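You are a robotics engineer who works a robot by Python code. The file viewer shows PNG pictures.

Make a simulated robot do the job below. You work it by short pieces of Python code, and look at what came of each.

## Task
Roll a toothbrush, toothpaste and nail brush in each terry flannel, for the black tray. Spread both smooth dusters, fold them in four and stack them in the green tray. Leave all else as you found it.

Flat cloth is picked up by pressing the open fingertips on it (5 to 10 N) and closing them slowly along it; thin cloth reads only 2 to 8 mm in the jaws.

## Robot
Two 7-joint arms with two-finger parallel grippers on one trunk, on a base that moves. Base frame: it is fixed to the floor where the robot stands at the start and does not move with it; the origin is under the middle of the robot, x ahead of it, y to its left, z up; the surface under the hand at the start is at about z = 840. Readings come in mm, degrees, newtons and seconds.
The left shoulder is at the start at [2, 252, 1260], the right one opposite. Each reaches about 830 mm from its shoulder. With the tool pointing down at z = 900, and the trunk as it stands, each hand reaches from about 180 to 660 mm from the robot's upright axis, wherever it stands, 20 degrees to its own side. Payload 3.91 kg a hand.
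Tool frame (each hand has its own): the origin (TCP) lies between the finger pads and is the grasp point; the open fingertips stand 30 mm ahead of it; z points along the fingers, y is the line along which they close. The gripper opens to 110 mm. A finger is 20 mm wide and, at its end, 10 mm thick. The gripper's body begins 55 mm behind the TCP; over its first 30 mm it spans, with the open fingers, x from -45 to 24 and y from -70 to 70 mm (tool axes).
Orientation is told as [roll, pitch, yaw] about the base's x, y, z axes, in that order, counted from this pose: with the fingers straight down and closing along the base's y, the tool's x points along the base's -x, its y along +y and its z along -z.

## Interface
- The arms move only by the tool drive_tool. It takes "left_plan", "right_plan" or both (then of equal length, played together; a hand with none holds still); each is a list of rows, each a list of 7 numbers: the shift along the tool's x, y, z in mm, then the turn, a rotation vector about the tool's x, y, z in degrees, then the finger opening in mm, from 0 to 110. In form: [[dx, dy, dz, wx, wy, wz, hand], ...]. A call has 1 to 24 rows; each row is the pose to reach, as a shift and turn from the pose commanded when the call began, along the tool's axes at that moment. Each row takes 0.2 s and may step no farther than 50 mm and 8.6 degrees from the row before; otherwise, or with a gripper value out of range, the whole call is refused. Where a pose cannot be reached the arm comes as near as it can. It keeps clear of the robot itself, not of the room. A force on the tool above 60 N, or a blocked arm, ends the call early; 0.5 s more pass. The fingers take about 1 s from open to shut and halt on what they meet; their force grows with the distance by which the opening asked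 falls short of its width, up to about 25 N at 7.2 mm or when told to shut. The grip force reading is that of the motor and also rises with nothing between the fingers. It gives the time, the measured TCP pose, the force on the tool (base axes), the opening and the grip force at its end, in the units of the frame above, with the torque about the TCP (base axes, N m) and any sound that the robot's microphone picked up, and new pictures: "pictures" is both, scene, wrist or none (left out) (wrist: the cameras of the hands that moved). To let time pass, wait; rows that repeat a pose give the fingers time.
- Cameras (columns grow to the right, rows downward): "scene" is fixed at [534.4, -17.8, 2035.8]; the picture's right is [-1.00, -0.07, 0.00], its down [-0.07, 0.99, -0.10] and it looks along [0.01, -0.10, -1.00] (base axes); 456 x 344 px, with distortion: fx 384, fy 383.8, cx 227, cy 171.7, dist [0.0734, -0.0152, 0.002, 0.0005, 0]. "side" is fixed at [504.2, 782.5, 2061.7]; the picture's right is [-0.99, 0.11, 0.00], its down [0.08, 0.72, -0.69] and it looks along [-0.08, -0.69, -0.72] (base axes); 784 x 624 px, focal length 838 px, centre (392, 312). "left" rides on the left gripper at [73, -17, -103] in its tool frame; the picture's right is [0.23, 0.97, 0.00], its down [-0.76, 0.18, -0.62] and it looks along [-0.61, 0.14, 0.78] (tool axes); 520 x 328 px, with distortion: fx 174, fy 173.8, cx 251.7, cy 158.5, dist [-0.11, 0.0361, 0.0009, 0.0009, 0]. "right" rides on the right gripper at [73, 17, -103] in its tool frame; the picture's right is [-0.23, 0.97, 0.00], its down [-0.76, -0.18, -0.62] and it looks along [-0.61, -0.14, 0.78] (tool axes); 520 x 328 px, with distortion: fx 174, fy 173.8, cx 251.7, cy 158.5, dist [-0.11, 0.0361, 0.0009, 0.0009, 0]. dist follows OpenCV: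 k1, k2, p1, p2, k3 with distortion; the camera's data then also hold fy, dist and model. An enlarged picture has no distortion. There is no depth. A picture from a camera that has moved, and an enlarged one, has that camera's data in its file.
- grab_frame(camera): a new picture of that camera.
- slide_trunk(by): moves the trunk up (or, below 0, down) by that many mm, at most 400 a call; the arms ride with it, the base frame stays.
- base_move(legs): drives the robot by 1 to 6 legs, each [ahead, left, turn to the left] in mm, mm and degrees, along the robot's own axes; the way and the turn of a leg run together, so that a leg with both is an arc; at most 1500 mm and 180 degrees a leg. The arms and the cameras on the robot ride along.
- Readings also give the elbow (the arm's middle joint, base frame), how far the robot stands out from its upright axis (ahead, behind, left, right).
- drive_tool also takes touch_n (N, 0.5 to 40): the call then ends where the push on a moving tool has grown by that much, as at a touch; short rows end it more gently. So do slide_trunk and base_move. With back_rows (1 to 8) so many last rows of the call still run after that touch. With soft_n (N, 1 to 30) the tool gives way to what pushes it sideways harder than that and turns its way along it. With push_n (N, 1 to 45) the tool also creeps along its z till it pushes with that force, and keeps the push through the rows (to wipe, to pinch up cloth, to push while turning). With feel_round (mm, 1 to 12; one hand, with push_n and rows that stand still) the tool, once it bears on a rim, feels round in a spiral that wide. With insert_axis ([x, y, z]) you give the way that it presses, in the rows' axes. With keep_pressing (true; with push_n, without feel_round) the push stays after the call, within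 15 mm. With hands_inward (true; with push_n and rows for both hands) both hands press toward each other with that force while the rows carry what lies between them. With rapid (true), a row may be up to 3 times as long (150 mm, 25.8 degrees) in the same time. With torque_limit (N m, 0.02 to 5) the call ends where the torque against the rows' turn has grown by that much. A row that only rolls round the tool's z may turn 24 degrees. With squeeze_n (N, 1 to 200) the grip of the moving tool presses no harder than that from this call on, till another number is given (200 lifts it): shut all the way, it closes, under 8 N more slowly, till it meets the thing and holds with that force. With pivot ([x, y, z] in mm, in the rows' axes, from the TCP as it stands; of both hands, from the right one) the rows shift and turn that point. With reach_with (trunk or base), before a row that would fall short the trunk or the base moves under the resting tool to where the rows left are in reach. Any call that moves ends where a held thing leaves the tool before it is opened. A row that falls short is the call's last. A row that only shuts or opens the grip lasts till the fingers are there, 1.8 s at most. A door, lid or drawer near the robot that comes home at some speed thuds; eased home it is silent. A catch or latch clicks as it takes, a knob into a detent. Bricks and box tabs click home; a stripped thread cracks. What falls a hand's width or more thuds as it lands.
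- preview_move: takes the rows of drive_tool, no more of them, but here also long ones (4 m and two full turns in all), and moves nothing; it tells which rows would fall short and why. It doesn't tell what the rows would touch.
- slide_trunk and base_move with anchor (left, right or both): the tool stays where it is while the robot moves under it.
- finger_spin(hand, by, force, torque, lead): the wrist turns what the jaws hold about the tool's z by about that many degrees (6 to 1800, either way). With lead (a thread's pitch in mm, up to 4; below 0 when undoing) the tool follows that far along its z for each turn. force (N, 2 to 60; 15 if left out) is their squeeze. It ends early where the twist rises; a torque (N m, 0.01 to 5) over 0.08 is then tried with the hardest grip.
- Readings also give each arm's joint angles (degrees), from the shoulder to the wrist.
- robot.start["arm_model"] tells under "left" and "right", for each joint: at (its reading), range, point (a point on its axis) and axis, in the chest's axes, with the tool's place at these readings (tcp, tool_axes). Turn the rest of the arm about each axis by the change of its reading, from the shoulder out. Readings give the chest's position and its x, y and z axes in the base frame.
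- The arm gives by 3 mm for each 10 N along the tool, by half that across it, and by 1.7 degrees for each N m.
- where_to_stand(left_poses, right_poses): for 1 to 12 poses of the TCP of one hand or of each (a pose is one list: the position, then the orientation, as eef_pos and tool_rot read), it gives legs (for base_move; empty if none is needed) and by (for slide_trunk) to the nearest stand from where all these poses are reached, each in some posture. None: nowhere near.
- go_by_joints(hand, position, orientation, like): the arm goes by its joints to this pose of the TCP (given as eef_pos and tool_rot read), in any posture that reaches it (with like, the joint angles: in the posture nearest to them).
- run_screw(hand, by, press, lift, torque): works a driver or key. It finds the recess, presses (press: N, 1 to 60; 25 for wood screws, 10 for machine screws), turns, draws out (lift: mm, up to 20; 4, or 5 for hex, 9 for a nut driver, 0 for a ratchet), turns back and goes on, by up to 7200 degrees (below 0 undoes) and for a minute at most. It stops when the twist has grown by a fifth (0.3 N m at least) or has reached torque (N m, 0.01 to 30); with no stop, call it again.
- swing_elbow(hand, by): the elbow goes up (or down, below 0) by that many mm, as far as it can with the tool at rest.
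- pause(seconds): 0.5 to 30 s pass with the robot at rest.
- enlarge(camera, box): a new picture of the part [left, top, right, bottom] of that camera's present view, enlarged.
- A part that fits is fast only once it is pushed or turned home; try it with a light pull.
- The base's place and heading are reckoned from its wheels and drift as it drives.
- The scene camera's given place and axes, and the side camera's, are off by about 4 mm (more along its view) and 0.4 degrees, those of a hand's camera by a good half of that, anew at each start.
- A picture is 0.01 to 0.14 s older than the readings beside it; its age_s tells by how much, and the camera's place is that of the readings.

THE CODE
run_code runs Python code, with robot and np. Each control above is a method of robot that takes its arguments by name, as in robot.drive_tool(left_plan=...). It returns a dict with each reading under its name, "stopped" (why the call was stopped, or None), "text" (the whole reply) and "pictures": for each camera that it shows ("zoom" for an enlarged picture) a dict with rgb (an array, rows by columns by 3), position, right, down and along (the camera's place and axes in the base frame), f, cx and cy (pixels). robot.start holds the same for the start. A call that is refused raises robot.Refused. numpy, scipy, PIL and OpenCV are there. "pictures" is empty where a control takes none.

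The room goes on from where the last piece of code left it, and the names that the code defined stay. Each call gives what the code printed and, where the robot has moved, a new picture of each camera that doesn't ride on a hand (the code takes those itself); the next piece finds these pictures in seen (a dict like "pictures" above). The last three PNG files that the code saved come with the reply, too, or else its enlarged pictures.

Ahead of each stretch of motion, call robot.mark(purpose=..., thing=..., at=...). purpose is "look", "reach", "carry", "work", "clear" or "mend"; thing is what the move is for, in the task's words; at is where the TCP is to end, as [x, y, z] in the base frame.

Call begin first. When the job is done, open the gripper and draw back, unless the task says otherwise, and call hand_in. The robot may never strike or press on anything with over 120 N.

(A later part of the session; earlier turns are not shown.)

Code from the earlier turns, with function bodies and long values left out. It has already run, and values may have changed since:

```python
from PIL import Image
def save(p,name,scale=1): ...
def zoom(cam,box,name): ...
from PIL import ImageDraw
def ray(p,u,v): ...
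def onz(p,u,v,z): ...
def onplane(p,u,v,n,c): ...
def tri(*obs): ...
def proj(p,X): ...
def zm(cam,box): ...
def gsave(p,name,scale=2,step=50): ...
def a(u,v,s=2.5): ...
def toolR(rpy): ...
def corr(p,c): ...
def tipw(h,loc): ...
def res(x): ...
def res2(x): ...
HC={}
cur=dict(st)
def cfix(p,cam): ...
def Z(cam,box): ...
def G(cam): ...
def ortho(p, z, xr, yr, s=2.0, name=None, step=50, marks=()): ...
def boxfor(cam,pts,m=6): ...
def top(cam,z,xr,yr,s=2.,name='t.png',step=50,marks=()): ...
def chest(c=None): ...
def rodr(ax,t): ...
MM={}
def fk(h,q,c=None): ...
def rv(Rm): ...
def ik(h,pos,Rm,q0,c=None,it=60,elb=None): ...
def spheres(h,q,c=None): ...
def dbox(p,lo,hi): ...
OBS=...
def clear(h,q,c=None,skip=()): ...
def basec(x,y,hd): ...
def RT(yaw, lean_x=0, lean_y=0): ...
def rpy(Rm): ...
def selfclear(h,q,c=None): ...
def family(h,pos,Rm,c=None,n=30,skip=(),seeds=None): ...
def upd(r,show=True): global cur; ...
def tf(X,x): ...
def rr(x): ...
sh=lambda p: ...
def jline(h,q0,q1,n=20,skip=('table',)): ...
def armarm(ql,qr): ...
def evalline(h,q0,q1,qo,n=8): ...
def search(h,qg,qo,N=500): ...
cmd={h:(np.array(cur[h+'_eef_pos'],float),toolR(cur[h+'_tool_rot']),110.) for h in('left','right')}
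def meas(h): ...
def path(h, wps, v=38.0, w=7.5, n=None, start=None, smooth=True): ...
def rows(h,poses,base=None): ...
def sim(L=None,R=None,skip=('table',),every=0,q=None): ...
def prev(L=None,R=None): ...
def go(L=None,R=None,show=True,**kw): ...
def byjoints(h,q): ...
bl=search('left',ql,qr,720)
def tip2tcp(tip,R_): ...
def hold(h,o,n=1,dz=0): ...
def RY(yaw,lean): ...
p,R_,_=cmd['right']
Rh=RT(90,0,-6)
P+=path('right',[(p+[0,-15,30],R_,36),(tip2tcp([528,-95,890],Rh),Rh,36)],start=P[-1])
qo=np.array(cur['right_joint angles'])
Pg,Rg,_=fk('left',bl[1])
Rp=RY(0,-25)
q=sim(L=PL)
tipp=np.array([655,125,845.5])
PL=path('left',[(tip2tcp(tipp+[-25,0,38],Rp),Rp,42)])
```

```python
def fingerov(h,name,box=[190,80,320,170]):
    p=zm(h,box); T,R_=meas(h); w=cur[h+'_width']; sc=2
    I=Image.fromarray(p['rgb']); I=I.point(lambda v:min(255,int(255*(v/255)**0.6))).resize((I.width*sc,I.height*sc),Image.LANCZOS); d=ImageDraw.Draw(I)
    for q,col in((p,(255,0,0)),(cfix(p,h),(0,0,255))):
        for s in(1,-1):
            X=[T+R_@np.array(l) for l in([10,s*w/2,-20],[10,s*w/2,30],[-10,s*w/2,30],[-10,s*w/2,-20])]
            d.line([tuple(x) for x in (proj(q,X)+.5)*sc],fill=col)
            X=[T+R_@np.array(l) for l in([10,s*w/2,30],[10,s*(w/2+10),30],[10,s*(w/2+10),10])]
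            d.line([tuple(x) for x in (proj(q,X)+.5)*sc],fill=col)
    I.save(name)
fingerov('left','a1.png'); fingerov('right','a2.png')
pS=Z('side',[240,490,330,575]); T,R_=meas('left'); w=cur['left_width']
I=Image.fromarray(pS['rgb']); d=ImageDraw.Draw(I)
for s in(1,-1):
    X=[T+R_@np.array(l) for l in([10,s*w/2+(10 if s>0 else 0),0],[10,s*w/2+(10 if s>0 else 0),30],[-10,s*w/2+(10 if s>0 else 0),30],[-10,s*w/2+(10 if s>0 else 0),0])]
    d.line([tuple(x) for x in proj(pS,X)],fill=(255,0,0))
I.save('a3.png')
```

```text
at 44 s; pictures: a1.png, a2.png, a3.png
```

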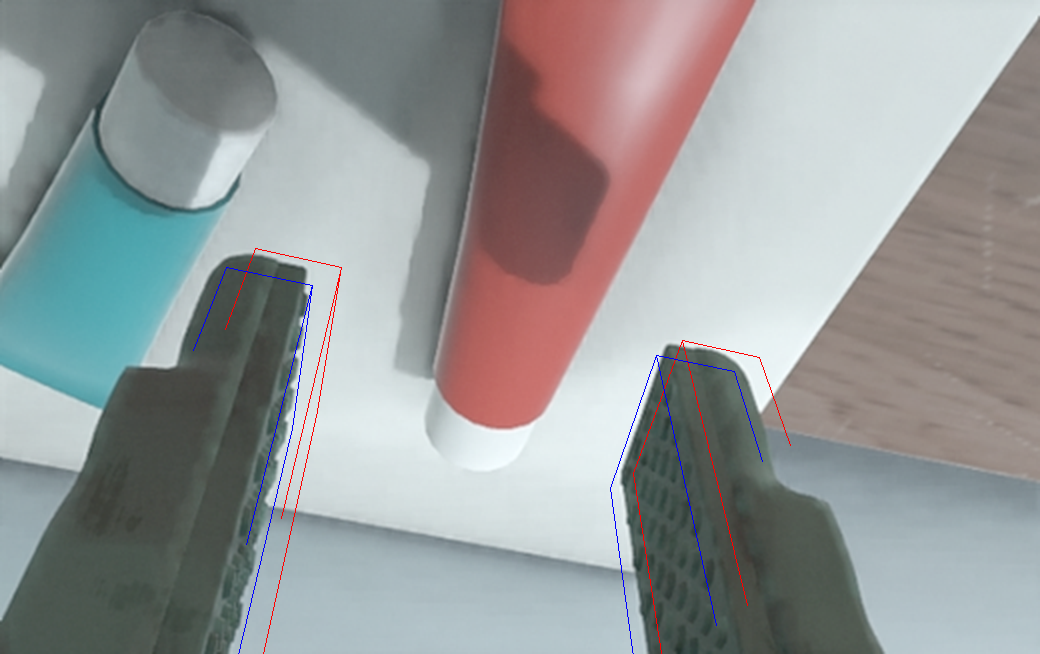

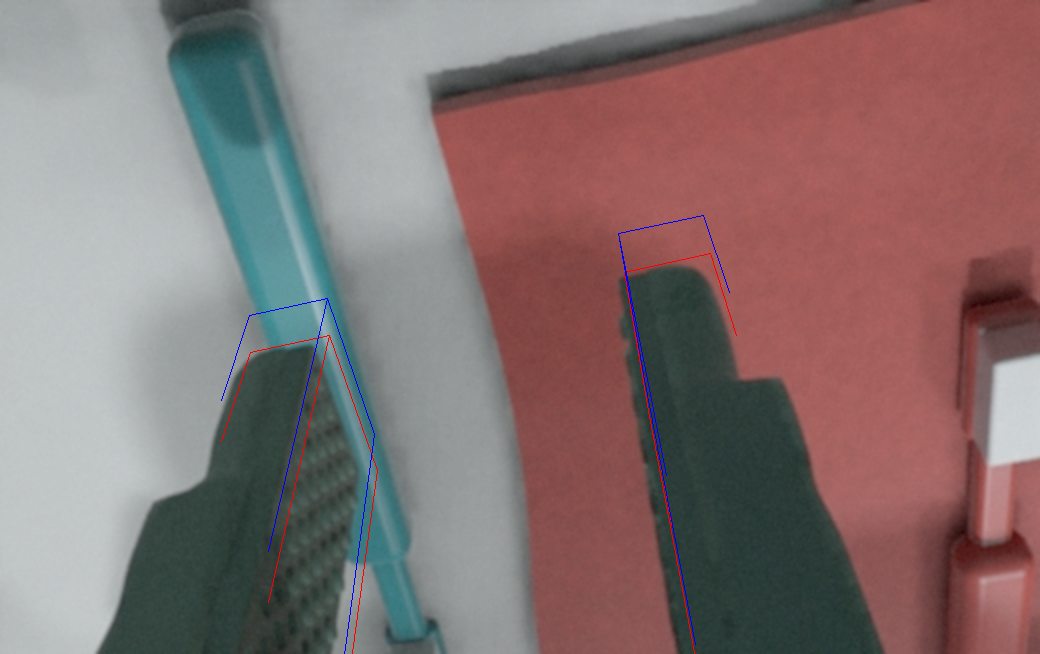

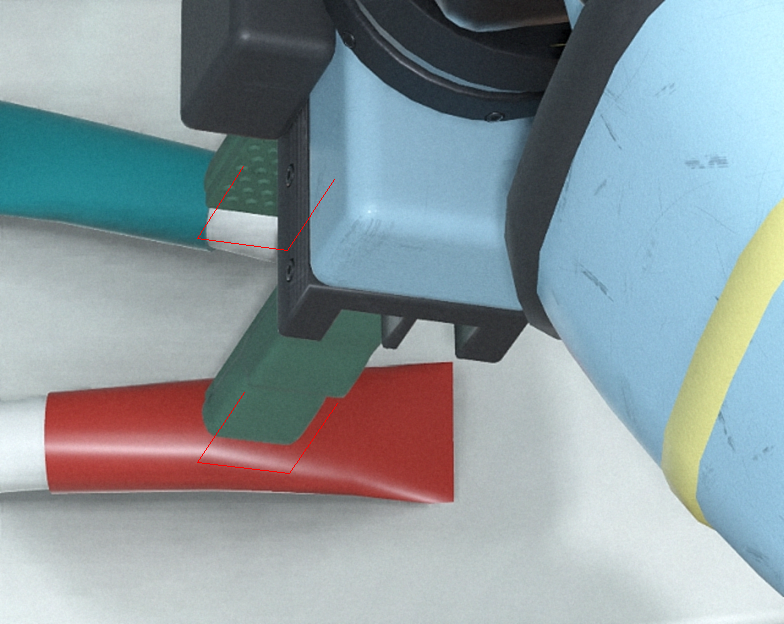

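```python
HC['right']=(np.array([0,-0.5,0.]),np.zeros(3))
HC['left']=(np.array([0.3,2.3,0.3]),HC['left'][1]*0.6)
tipp=np.array([654,132.5,846.5])
P=path('left',[(tip2tcp(tipp+[-8,0,16],Rp),Rp,42),(tip2tcp(tipp,Rp),Rp,42)],v=12); P+=[P[-1]]
r=go(L=P,show=False); print(r['left_contact_force'])
r=go(L=hold('left',0,1),squeeze_n=12)
gsave(Z('left',[170,50,330,170]),'a1.png',2)
```

```text
[-0.1, -0.1, 0.3]
t=46.6 stop=None
 l p=[640.4, 132.4, 873.7] rpy=[0.0, -25.0, -0.1] w=24.2 gf=12.2 F=[-0.2, -0.2, 0.5] q=[68, 11, -79, 63, 40, -70, 66] el=[387, 381, 1105] clr=[(17, 'teal', 'wrist'), (103, 'bwall', 'hand')]
 r p=[528.1, -98.8, 920.1] rpy=[0.2, -6.4, 90.3] w=35.8 gf=0.0 F=[0.2, 0.2, -0.1] q=[55, 20, -44, 77, 50, -100, -63] el=[247, -237, 1062] clr=[(13, 'grey', 'up'), (42, 'yellow', 'fore')] ["left joints allow a turn about the tool's z of: [250.0, -140.0]", 'stops so far: 1']
at 47 s; pictures: scene, side, a1.png
```

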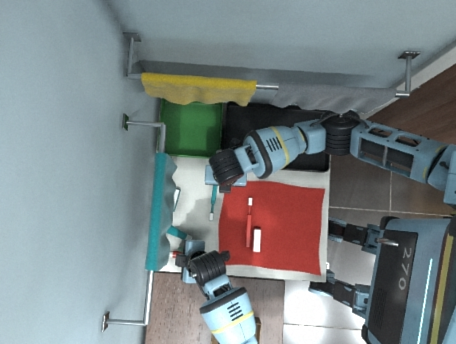

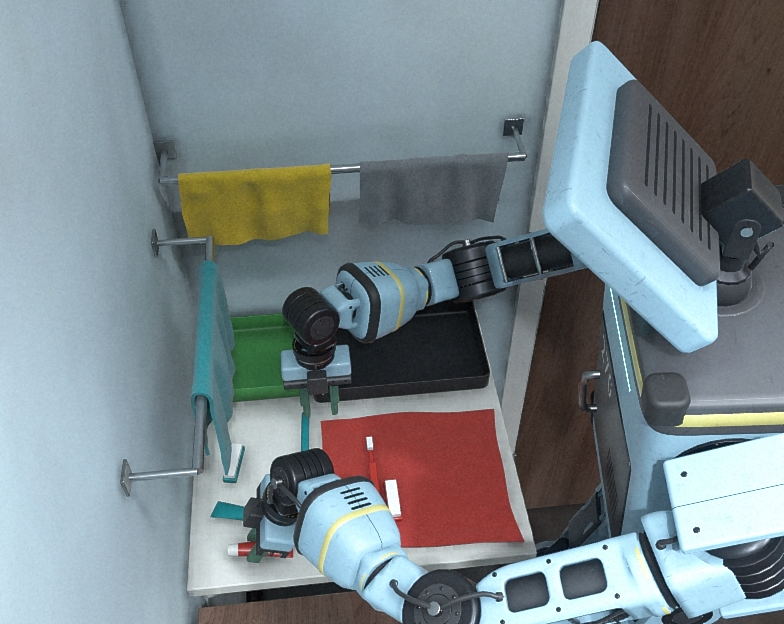

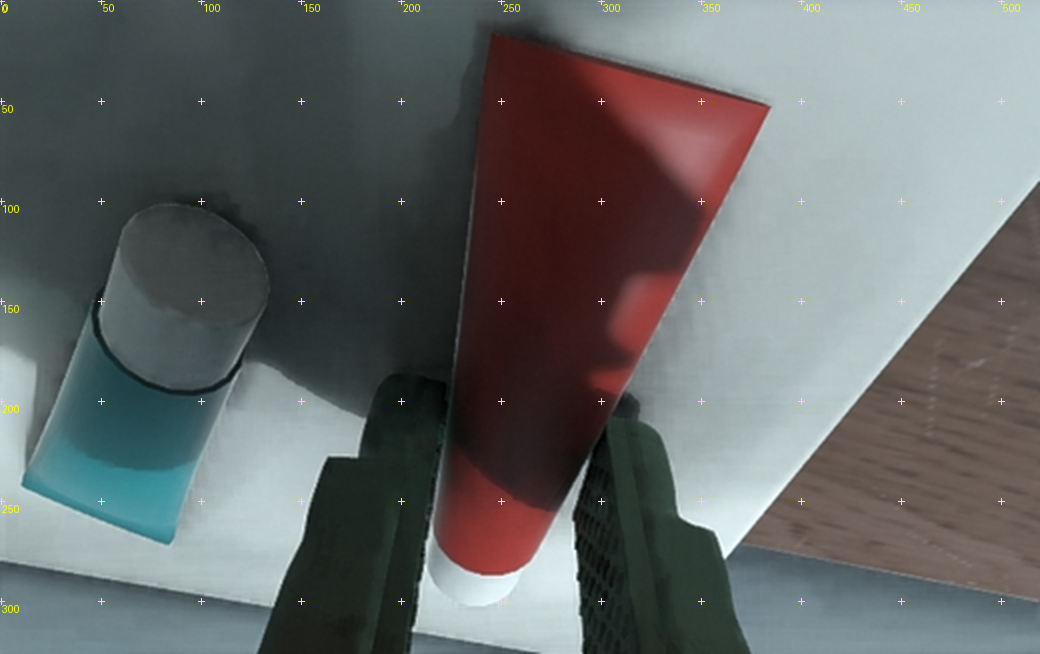

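```python
Rp2=RY(-90,-25); tipd=np.array([425,-30,860.5])
robot.mark(purpose='carry',thing='red toothpaste',at=tip2tcp(tipd,Rp2).round().tolist())
P=path('left',[(tip2tcp([635,130,885],Rp),Rp,0),(tip2tcp([510,70,905],RY(-45,-25)),RY(-45,-25),0),(tip2tcp([425,-25,885],Rp2),Rp2,0)],v=34)
P+=path('left',[(tip2tcp(tipd,Rp2),Rp2,0)],v=8,start=P[-1])
sim(L=P); print(len(P)); t=prev(L=P)
if t.startswith('every'):
    r=go(L=P)
    gsave(Z('left',[150,20,350,170]),'a1.png',2)
    top('scene',852,(380,600),(-140,180),3,'a2.png',step=20)
```

```text
sim left {'c': (30, 'teal', 'wrist', 0), 's': 145, 'e': np.float64(0.1)} [ 70.   8. -91.  86.  65. -58.  -2.] [ 388.  365. 1109.]
sim arm-arm 49
18
preview: every row is in reach
t=50.7 stop=None
 l p=[424.3, -17.7, 888.7] rpy=[0.2, -24.9, -90.1] w=24.2 gf=12.2 F=[-0.1, -0.2, 0.2] q=[70, 8, -91, 86, 64, -58, -2] el=[389, 365, 1110] clr=[(136, 'box', 'fore'), (150, 'trays', 'hand')]
 r p=[528.1, -98.8, 920.2] rpy=[0.2, -6.4, 90.3] w=35.8 gf=0.1 F=[0.1, 0.1, 0.2] q=[55, 20, -44, 77, 50, -100, -63] el=[247, -237, 1061] clr=[(13, 'grey', 'up'), (42, 'yellow', 'fore')] ["left joints allow a turn about the tool's z of: [180.0, -200.0]", 'stops so far: 1']
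at 51 s; pictures: scene, side, a1.png, a2.png
```

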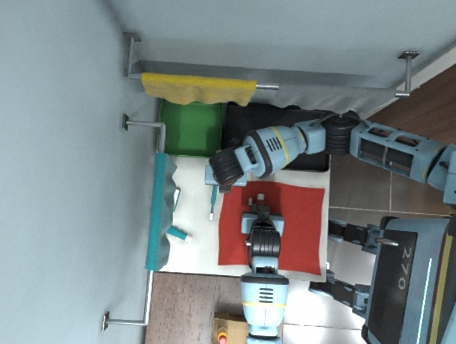

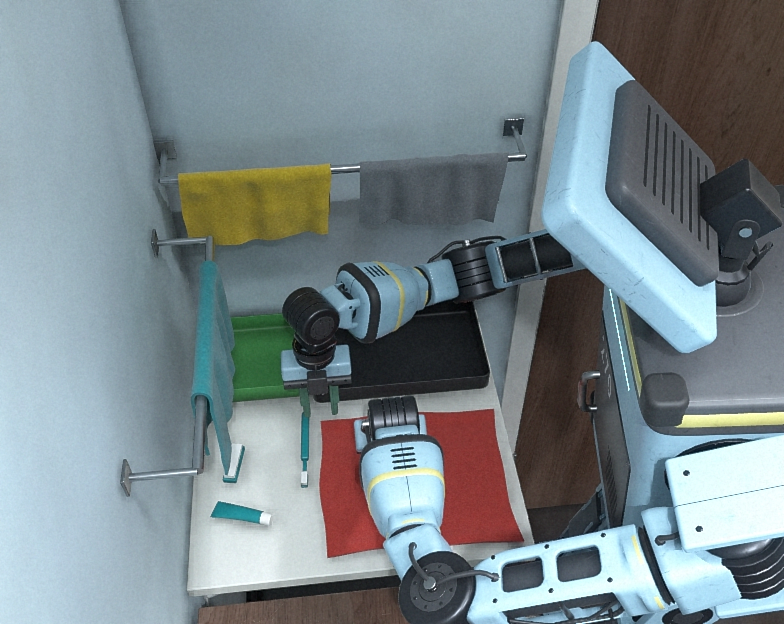

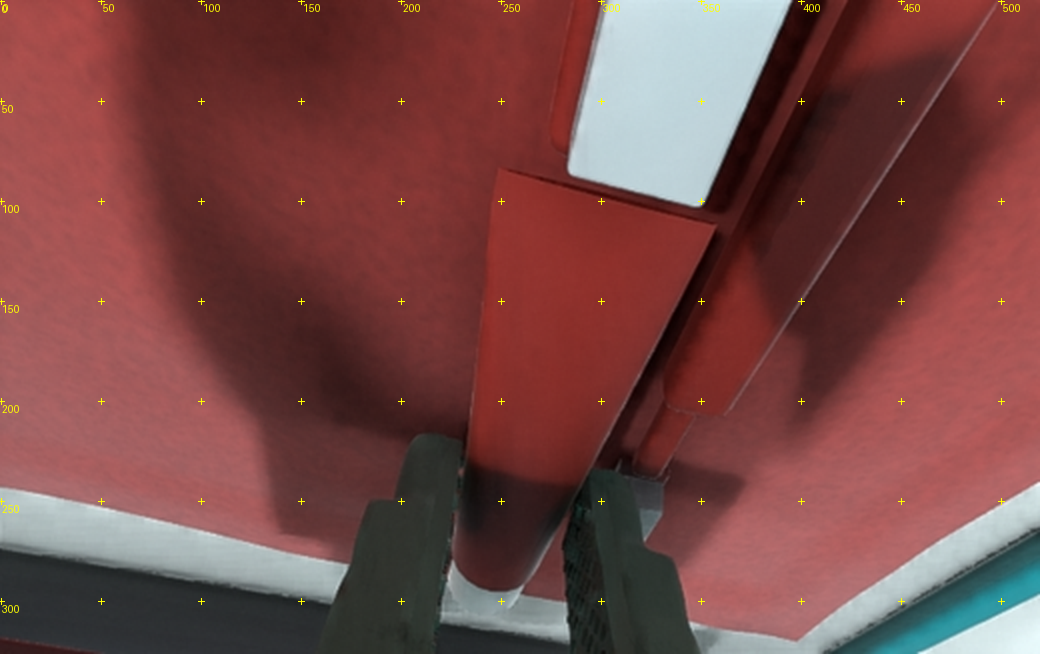

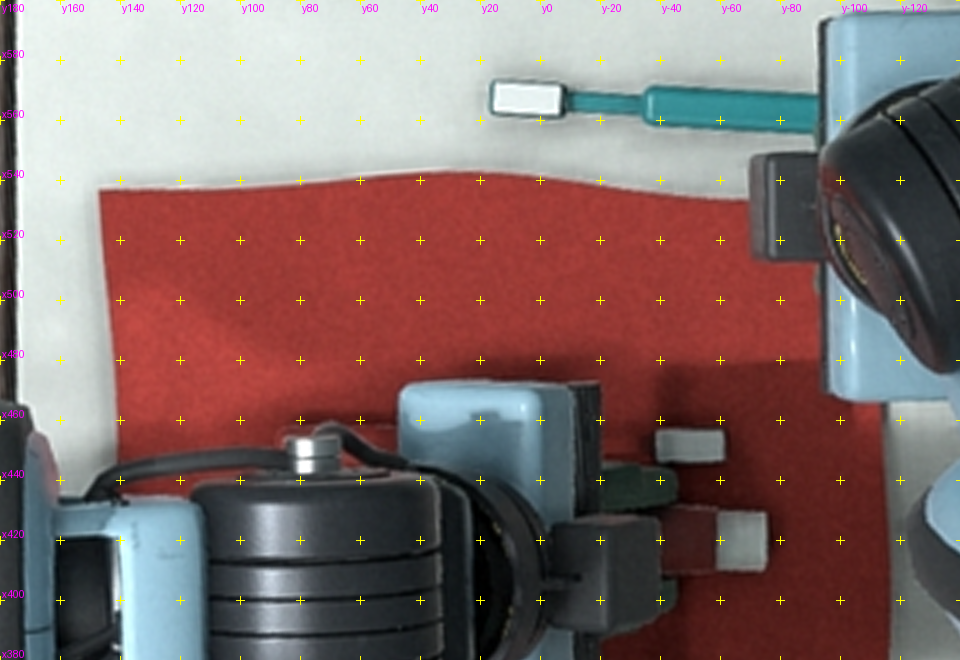

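```python
p,R_,_=cmd['left']; p=p+[3,-2,-2]
r=go(L=[(p,R_,0),(p,R_,33),(p,R_,33)],show=False)
robot.mark(purpose='reach',thing='red flannel hem',at=[522,112,875])
RL=RT(-90,0,4); RR=RT(90,0,-4)
PL=path('left',[(p+[0,10,32],R_,33),(tip2tcp([522,108,875],RL),RL,30),(tip2tcp([522,110,860],RL),RL,30)],v=30)
PR=path('right',[(tip2tcp([514,-68,860],RR),RR,30)],n=len(PL))
sim(PL,PR); t=prev(PL,PR)
if t.startswith('every'):
    r=go(PL,PR,squeeze_n=200)
    top('left',843,(400,580),(20,180),4,'a1.png',step=20)
    top('right',843,(400,580),(-140,20),4,'a2.png',step=20)
```

```text
sim left {'c': (55, 'teal', 'wrist', 6), 's': 152, 'e': 0} [ 78.  15. -94.  77.  75. -74. -17.] [ 408.  403. 1153.]
sim right {'c': (16, 'grey', 'up', 0), 's': 152, 'e': np.float64(0.1)} [ 52.  18. -47.  79.  46. -98. -59.] [ 241. -223. 1045.]
sim arm-arm 44
preview: every row is in reach
t=53.6 stop=None
 l p=[521.7, 111.9, 890.6] rpy=[-0.3, -4.1, -89.9] w=30.2 gf=0.0 F=[-0.5, -0.3, 0.0] q=[78, 15, -93, 77, 75, -74, -17] el=[407, 403, 1151] clr=[(54, 'teal', 'wrist'), (115, 'box', 'hand')]
 r p=[514.1, -70.4, 890.3] rpy=[0.1, -4.5, 90.3] w=29.8 gf=0.1 F=[-0.2, 0.1, -0.3] q=[52, 18, -47, 79, 47, -98, -59] el=[241, -223, 1046] clr=[(30, 'grey', 'up'), (62, 'teal', 'wrist')] ["left joints allow a turn about the tool's z of: [150.0, -220.0]", "right joints allow a turn about the tool's z of: [220.0, -120.0]", 'stops so far: 1']
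at 54 s; pictures: scene, side, a1.png, a2.png
```

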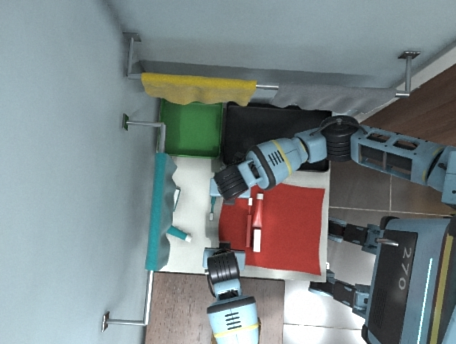

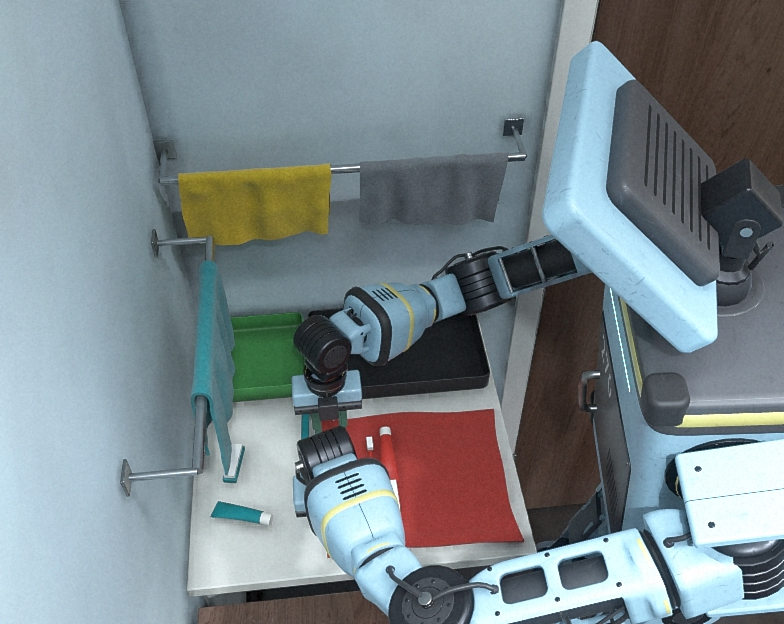

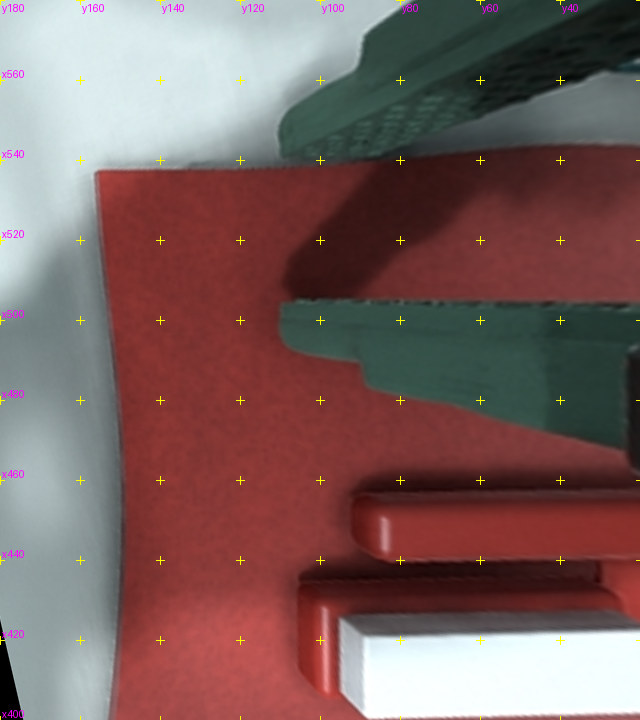

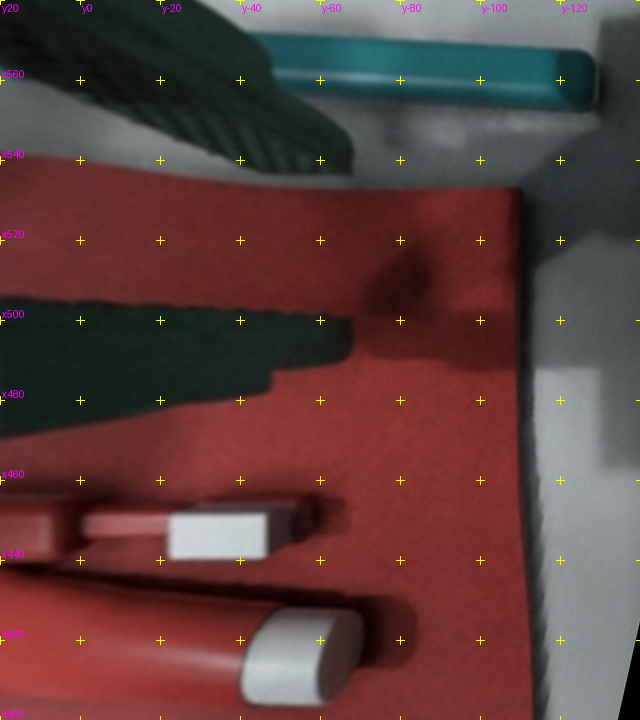

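```python
PL=path('left',[(tip2tcp([519.5,110,846],RL),RL,30)],n=2); PR=path('right',[(tip2tcp([514,-68,846],RR),RR,30)],n=2)
r=go(PL,PR,show=False)
def pinch(hs,o0,n0=4,n=7,F=7):
    Pl={h:[(cmd[h][0],cmd[h][1],o) for o in [o0]*n0+list(np.linspace(o0,0,n+1)[1:])+[0]] for h in hs}
    return go(Pl.get('left'),Pl.get('right'),push_n=F)
r=pinch(('left','right'),30)
for h in('left','right'): print(h,meas(h)[0]+meas(h)[1][:,2]*30)
gsave(Z('left',[170,50,330,170]),'a1.png',2); gsave(Z('right',[170,50,330,170]),'a2.png',2)
```

```text
t=62.0 stop=None
 l p=[518.6, 110.5, 872.6] rpy=[-0.1, -3.9, -90.3] w=7.2 gf=9.9 F=[-1.4, -0.4, 6.2] q=[76, 14, -94, 75, 74, -73, -18] el=[404, 398, 1141] clr=[(58, 'teal', 'wrist'), (106, 'box', 'hand')]
 r p=[513.2, -69.4, 872.9] rpy=[0.0, -4.4, 90.4] w=4.8 gf=6.4 F=[-0.8, 0.9, 7.4] q=[51, 17, -48, 77, 46, -96, -60] el=[238, -220, 1041] clr=[(34, 'grey', 'up'), (63, 'teal', 'wrist')] ["left joints allow a turn about the tool's z of: [150.0, -220.0]", "right joints allow a turn about the tool's z of: [220.0, -120.0]", 'stops so far: 1']
left [518.53695711 108.45984651 842.66951722]
right [513.18393213 -67.09848524 842.98841743]
at 62 s; pictures: scene, side, a1.png, a2.png
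```

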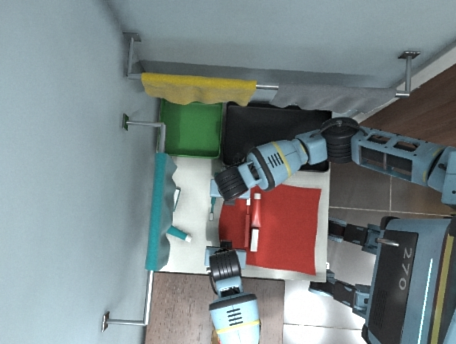

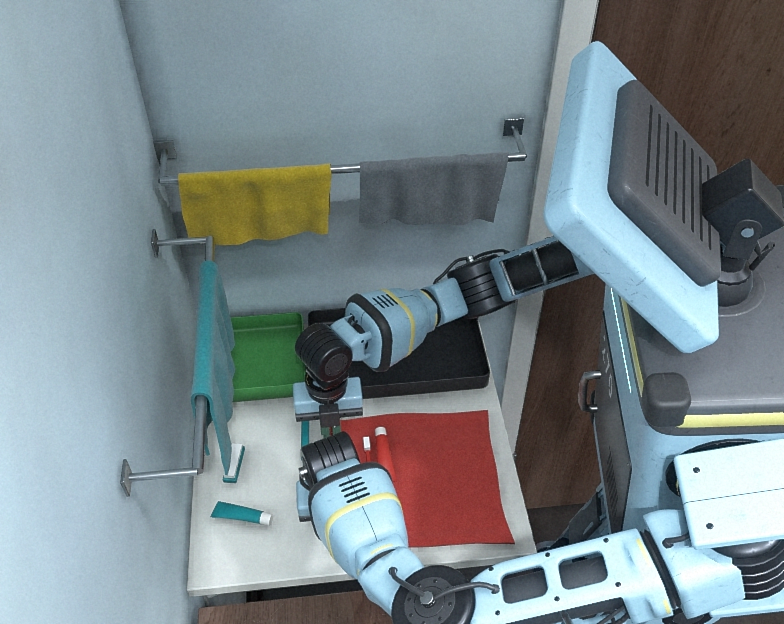

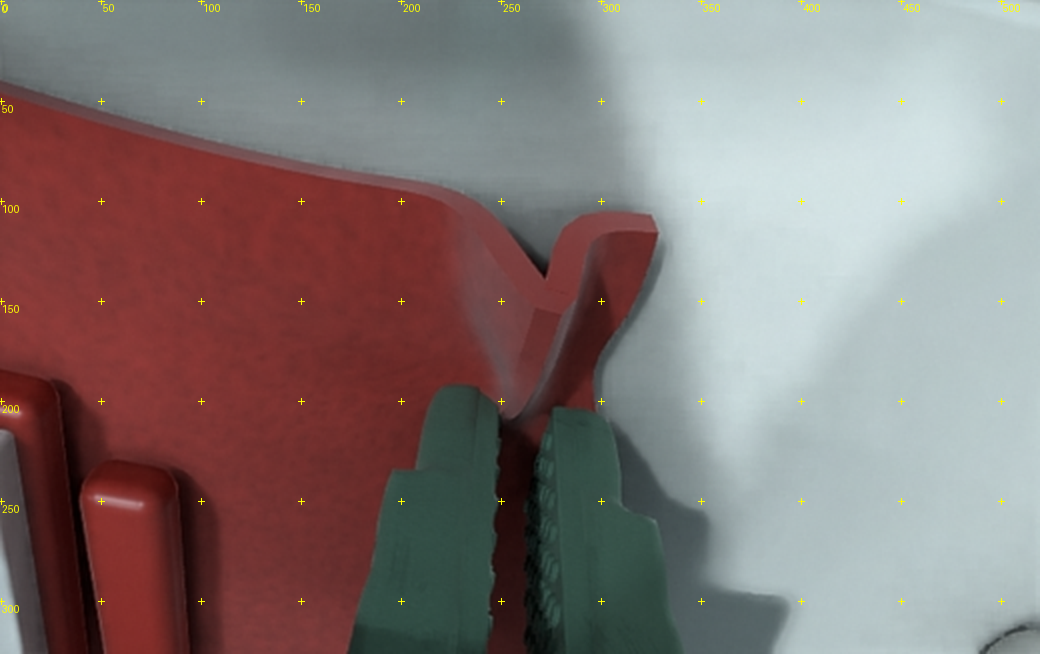

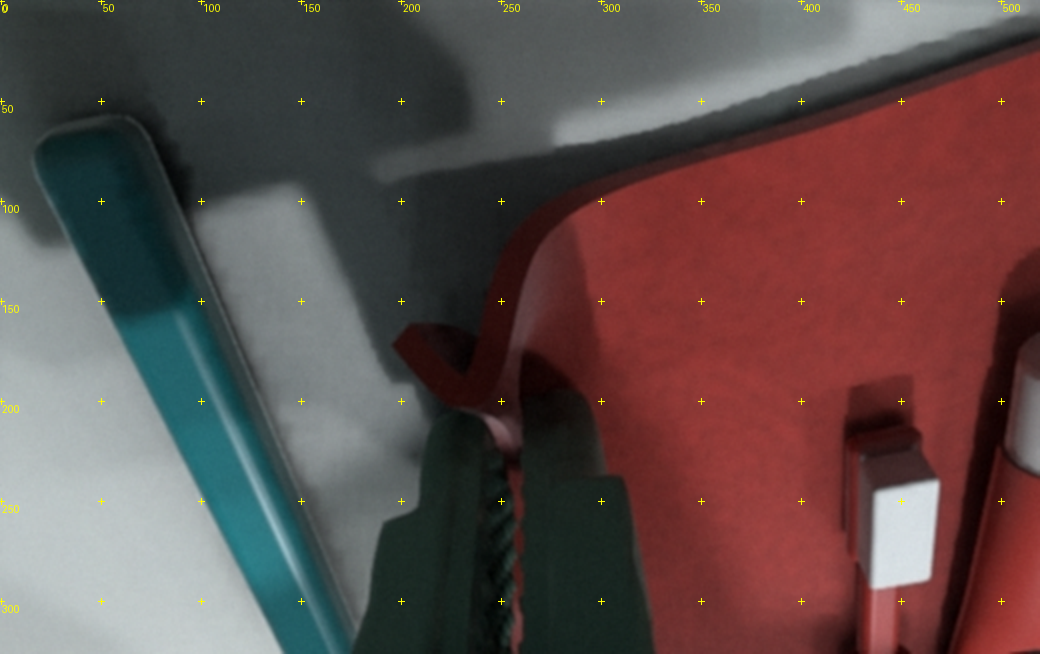

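```python
def both(seq,yL,yR,lyL=4,lyR=4,dxL=3.,dxR=-2.,v=14,w=6,startL=None,startR=None,dzL=0,dzR=0,n=None):
    # seq: (tip x, tip z, lean_x, opening); true x -> each hand's own frame
    out=[]
    for h,y,yaw,ly,dx,dz,s0 in(('left',yL,-90,lyL,dxL,dzL,startL),('right',yR,90,-lyR,dxR,dzR,startR)):
        W=[]
        for x,z,ln,o in seq:
            R_=RT(yaw,ln,ly); W.append((tip2tcp([x+dx,y,z+dz],R_),R_,o))
        out.append((h,W,s0))
    n=n or max(len(path(h,W,v=v,w=w,start=s0)) for h,W,s0 in out)
    return [path(h,W,v=v,w=w,start=s0,n=n) for h,W,s0 in out]
def look(box=[150,10,370,170]):
    gsave(Z('left',box),'a1.png',2); gsave(Z('right',box),'a2.png',2)
robot.mark(purpose='work',thing='red flannel: fold the hem over the items',at=[417,110,902])
PL,PR=both([(512,858,0,0),(501,875,-6,0),(480,889,-14,0),(455,887,-22,0),(430,877,-30,0)],108.5,-67.5,v=12)
sim(PL,PR); r=go(PL,PR); look()
top('scene',860,(200,600),(-140,180),2.5,'a3.png',step=20)
```

```text
sim left {'c': (61, 'teal', 'wrist', 0), 's': 139, 'e': np.float64(0.2)} [  77.   17. -106.  113.   34.  -86.   24.] [ 403.  412. 1142.]
sim right {'c': (-3, 'rwall', 'up', 10), 's': 136, 'e': np.float64(0.2)} [ 29.  36. -48. 122.  22. -82. -43.] [ 108. -301. 1007.]
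sim arm-arm 71
t=64.5 stop=stopped in row 11 (right hand): the arm was blocked (forearm on something outside); the commanded pose is now the measured one
 l p=[438.4, 111.1, 907.9] rpy=[24.5, -3.5, -91.6] w=4.5 gf=3.4 F=[-0.3, -0.8, 0.3] q=[78, 18, -103, 109, 42, -82, 17] el=[406, 421, 1150] clr=[(119, 'box', 'hand'), (158, 'counter', 'hand')]
 r p=[435.3, -67.7, 908.3] rpy=[-24.1, -3.6, 91.2] w=4.2 gf=5.5 F=[0.1, 1.0, 0.4] q=[35, 33, -48, 116, 29, -88, -45] el=[141, -288, 1012] clr=[(9, 'rwall', 'up'), (61, 'grey', 'fore')] ["left joints allow a turn about the tool's z of: [220.0, -210.0]", "right joints allow a turn about the tool's z of: [140.0, -190.0]", 'the right forearm leant on something, up to 17 N', 'stops so far: 2', 'stopped in row 11 (right hand): the arm was blocked (forearm on something outside); the commanded pose is now the measured one']
at 65 s; pictures: scene, side, a1.png, a2.png, a3.png
```

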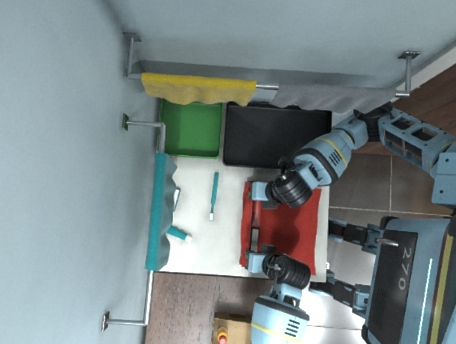

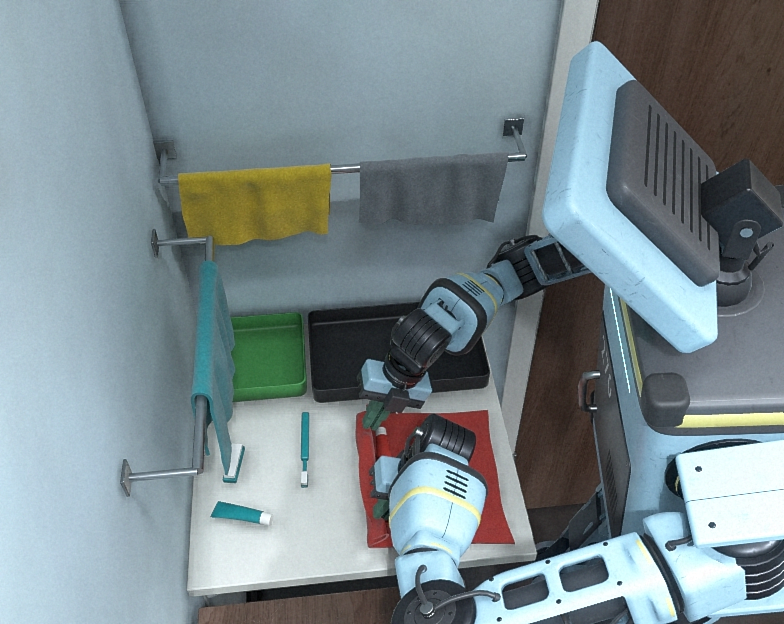

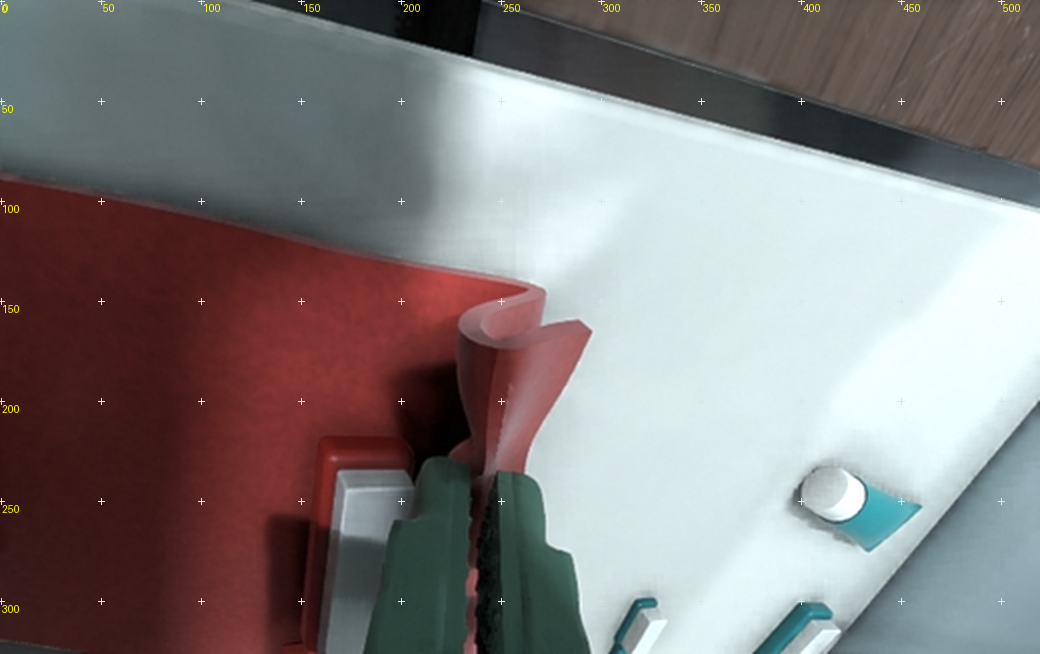

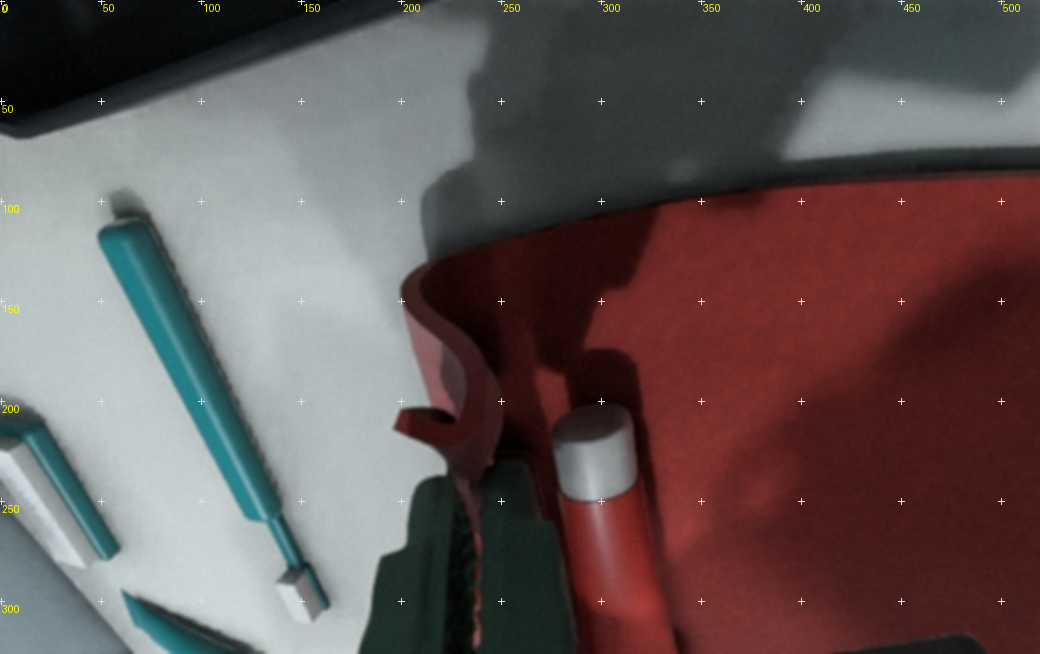

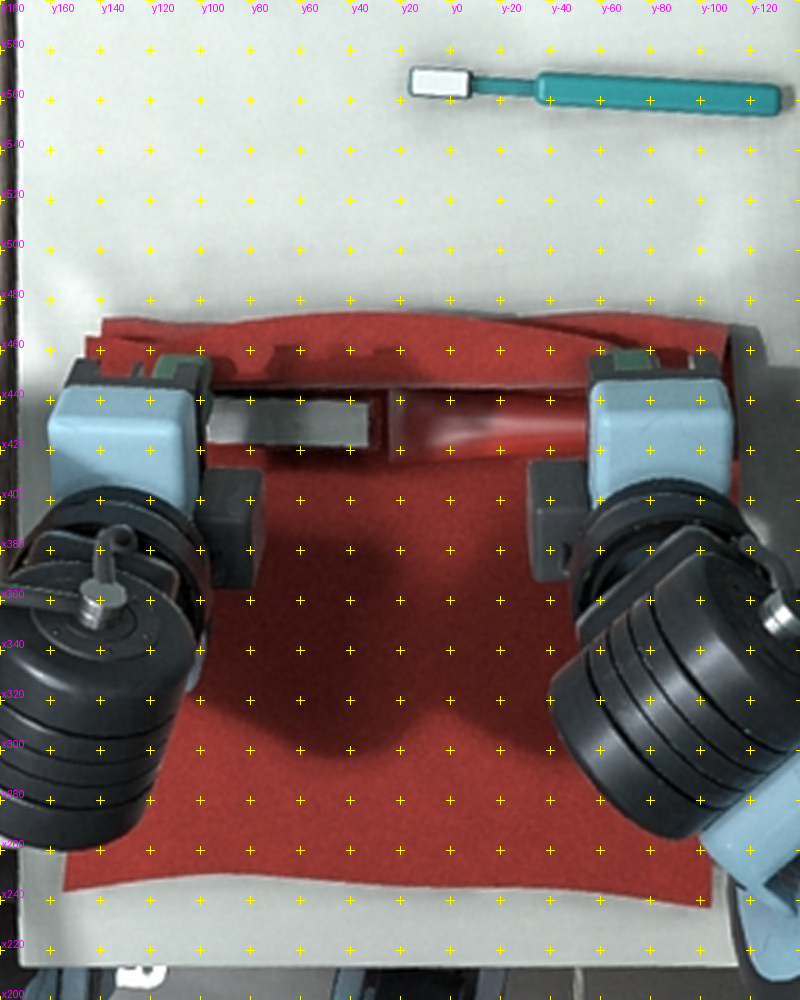

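```python
OBS['frame']=([70,-900,0],[185,-338,2500])
def swivel(h,dz,q=None,show=True):
    q=np.array(cur[h+'_joint angles'] if q is None else q,float); P,R_,_=fk(h,q); z0=P[3][2]; pos=P[7]; rg=MM[h][4]
    for k in range(300):
        P,Rr,ax=fk(h,q)
        if abs(P[3][2]-z0)>=abs(dz): break
        J=np.vstack([np.cross(ax,P[7]-P[:7]).T/300,ax.T]); nvec=np.linalg.svd(J)[2][-1]
        Je=np.cross(ax,P[3]-P[:7]).T; Je[:,3:]=0; g=(Je@nvec)[2]
        if abs(g)<5: break
        qn=q+np.sign(g*dz)*nvec*1.0
        if ((qn<rg[:,0]+2)|(qn>rg[:,1]-2)).any(): break
        q,_,_=ik(h,pos,R_,qn,it=3)
    if show: print('swivel',dz,q.round(0),fk(h,q)[0][3].round(0),clear(h,q,skip=('table',)),selfclear(h,q))
    return q
def sim(L=None,R=None,skip=('table',),every=0,q=None):
    global SIM
    q=dict(q or {h:np.array(cur[h+'_joint angles']) for h in('left','right')}); n=max(len(L or []),len(R or [])); worst={}; aa=1e9
    for k in range(n):
        for h,Pl in(('left',L),('right',R)):
            if not Pl: continue
            p,R_,_=Pl[min(k,len(Pl)-1)]; q[h],e,er=ik(h,p,R_,q[h],it=15)
            c=clear(h,q[h],skip=skip)[0]; w=worst.setdefault(h,dict(c=(1e9,),s=1e9,e=0))
            w['c']=min(w['c'],c+(k,)); w['s']=min(w['s'],selfclear(h,q[h])); w['e']=max(w['e'],round(float(e+er),1))
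            if every and k%every==0: print(k,h,q[h].round(0),fk(h,q[h])[0][3].round(0),c)
        aa=min(aa,armarm(q['left'],q['right']))
    for h in worst: print('sim',h,worst[h],q[h].round(0),fk(h,q[h])[0][3].round(0))
    print('sim arm-arm',aa); SIM=(worst,aa); return q
def sgo(L=None,R=None,skip=('table',),minc=10,**kw):
    sim(L,R,skip); worst,aa=SIM
    if any(w['c'][0]<minc or w['s']<0 or w['e']>3 for w in worst.values()): raise RuntimeError('gate: not moved')
    t=prev(L,R)
    if not t.startswith('every'): raise RuntimeError('gate: preview')
    return go(L,R,**kw)
for dz in(-40,-60,-70):
    q=swivel('right',dz)
    PL,PR=both([(430,877,-30,0),(410,870,-40,0)],108.5,-67.5,v=12)
    sim(None,PR,q={'left':np.array(cur['left_joint angles']),'right':q})
```

```text
swivel -40 [ 25.  23. -34. 116.  22. -94. -57.] [ 116. -237.  972.] [(43, 'frame', 'up'), (61, 'rwall', 'up'), (77, 'trays', 'up')] 139
sim right {'c': (26, 'frame', 'up', 3), 's': 86, 'e': 0} [  9.  30. -36. 127.   6. -74. -53.] [  26. -261.  965.]
sim arm-arm 70
swivel -60 [ 21.  16. -27. 116.  16. -97. -66.] [ 103. -197.  952.] [(68, 'trays', 'fore'), (83, 'frame', 'up'), (101, 'rwall', 'up')] 107
sim right {'c': (59, 'trays', 'fore', 4), 's': 69, 'e': 0} [  4.  22. -28. 127.   4. -75. -64.] [   5. -217.  946.]
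sim arm-arm 70
swivel -70 [ 18.  10. -21. 116.  11. -98. -73.] [  96. -163.  942.] [(64, 'trays', 'fore'), (115, 'grey', 'fore'), (117, 'frame', 'up')] 80
sim right {'c': (60, 'trays', 'fore', 3), 's': 55, 'e': 0} [  0.  15. -22. 127.   3. -76. -72.] [  -8. -180.  936.]
sim arm-arm 70
at 65 s; pictures: none, as the robot has not moved
```

```python
robot.mark(purpose='mend',thing='right elbow clear of the door frame',at=cur['right_eef_pos'])
r=upd(robot.swing_elbow(hand='right',by=-60))
for h in cmd: cmd[h]=meas(h)+(0.,)
robot.mark(purpose='work',thing='red flannel: fold the hem over the items',at=[408,110,900])
PL,PR=both([(425,877,-38,0)],108.5,-67.5,v=8)
r=sgo(PL,PR); look()
top('scene',860,(340,520),(-140,180),3.5,'a3.png',step=20)
```

```text
t=66.1 stop=None
 l p=[438.5, 110.8, 907.2] rpy=[24.5, -3.4, -91.5] w=4.5 gf=3.2 F=[-0.1, -0.4, 0.5] q=[78, 18, -103, 109, 42, -82, 17] el=[406, 420, 1149] clr=[(119, 'box', 'hand'), (158, 'counter', 'hand')]
 r p=[435.2, -68.2, 908.7] rpy=[-24.0, -3.6, 91.1] w=4.2 gf=5.4 F=[-0.6, 0.2, -0.2] q=[22, 18, -29, 116, 18, -96, -63] el=[107, -209, 957] clr=[(70, 'frame', 'up'), (70, 'trays', 'fore')] ['the right forearm leant on something, up to 5 N', 'stops so far: 2']
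sim left {'c': (117, 'box', 'hand', 0), 's': 111, 'e': 0} [  76.   15. -110.  115.   25.  -92.   28.] [ 400.  401. 1132.]
sim right {'c': (57, 'frame', 'up', 2), 's': 86, 'e': 0} [  9.  23. -30. 126.   8. -79. -61.] [  34. -228.  950.]
sim arm-arm 68
preview: every row is in reach
t=68.1 stop=None
 l p=[409.7, 110.5, 900.9] rpy=[38.1, -3.3, -92.5] w=4.2 gf=3.0 F=[0.1, -0.5, 0.1] q=[75, 15, -110, 115, 24, -92, 28] el=[399, 402, 1130] clr=[(120, 'box', 'hand'), (138, 'counter', 'hand')]
 r p=[404.6, -68.8, 900.9] rpy=[-38.1, -3.2, 92.4] w=4.2 gf=5.6 F=[-0.1, 0.7, -0.4] q=[10, 24, -30, 126, 8, -79, -61] el=[35, -229, 951] clr=[(56, 'frame', 'up'), (61, 'trays', 'fore')] ["left joints allow a turn about the tool's z of: [240.0, -210.0]", "right joints allow a turn about the tool's z of: [70.0, -210.0]", 'stops so far: 2']
at 68 s; pictures: scene, side, a1.png, a2.png, a3.png
```

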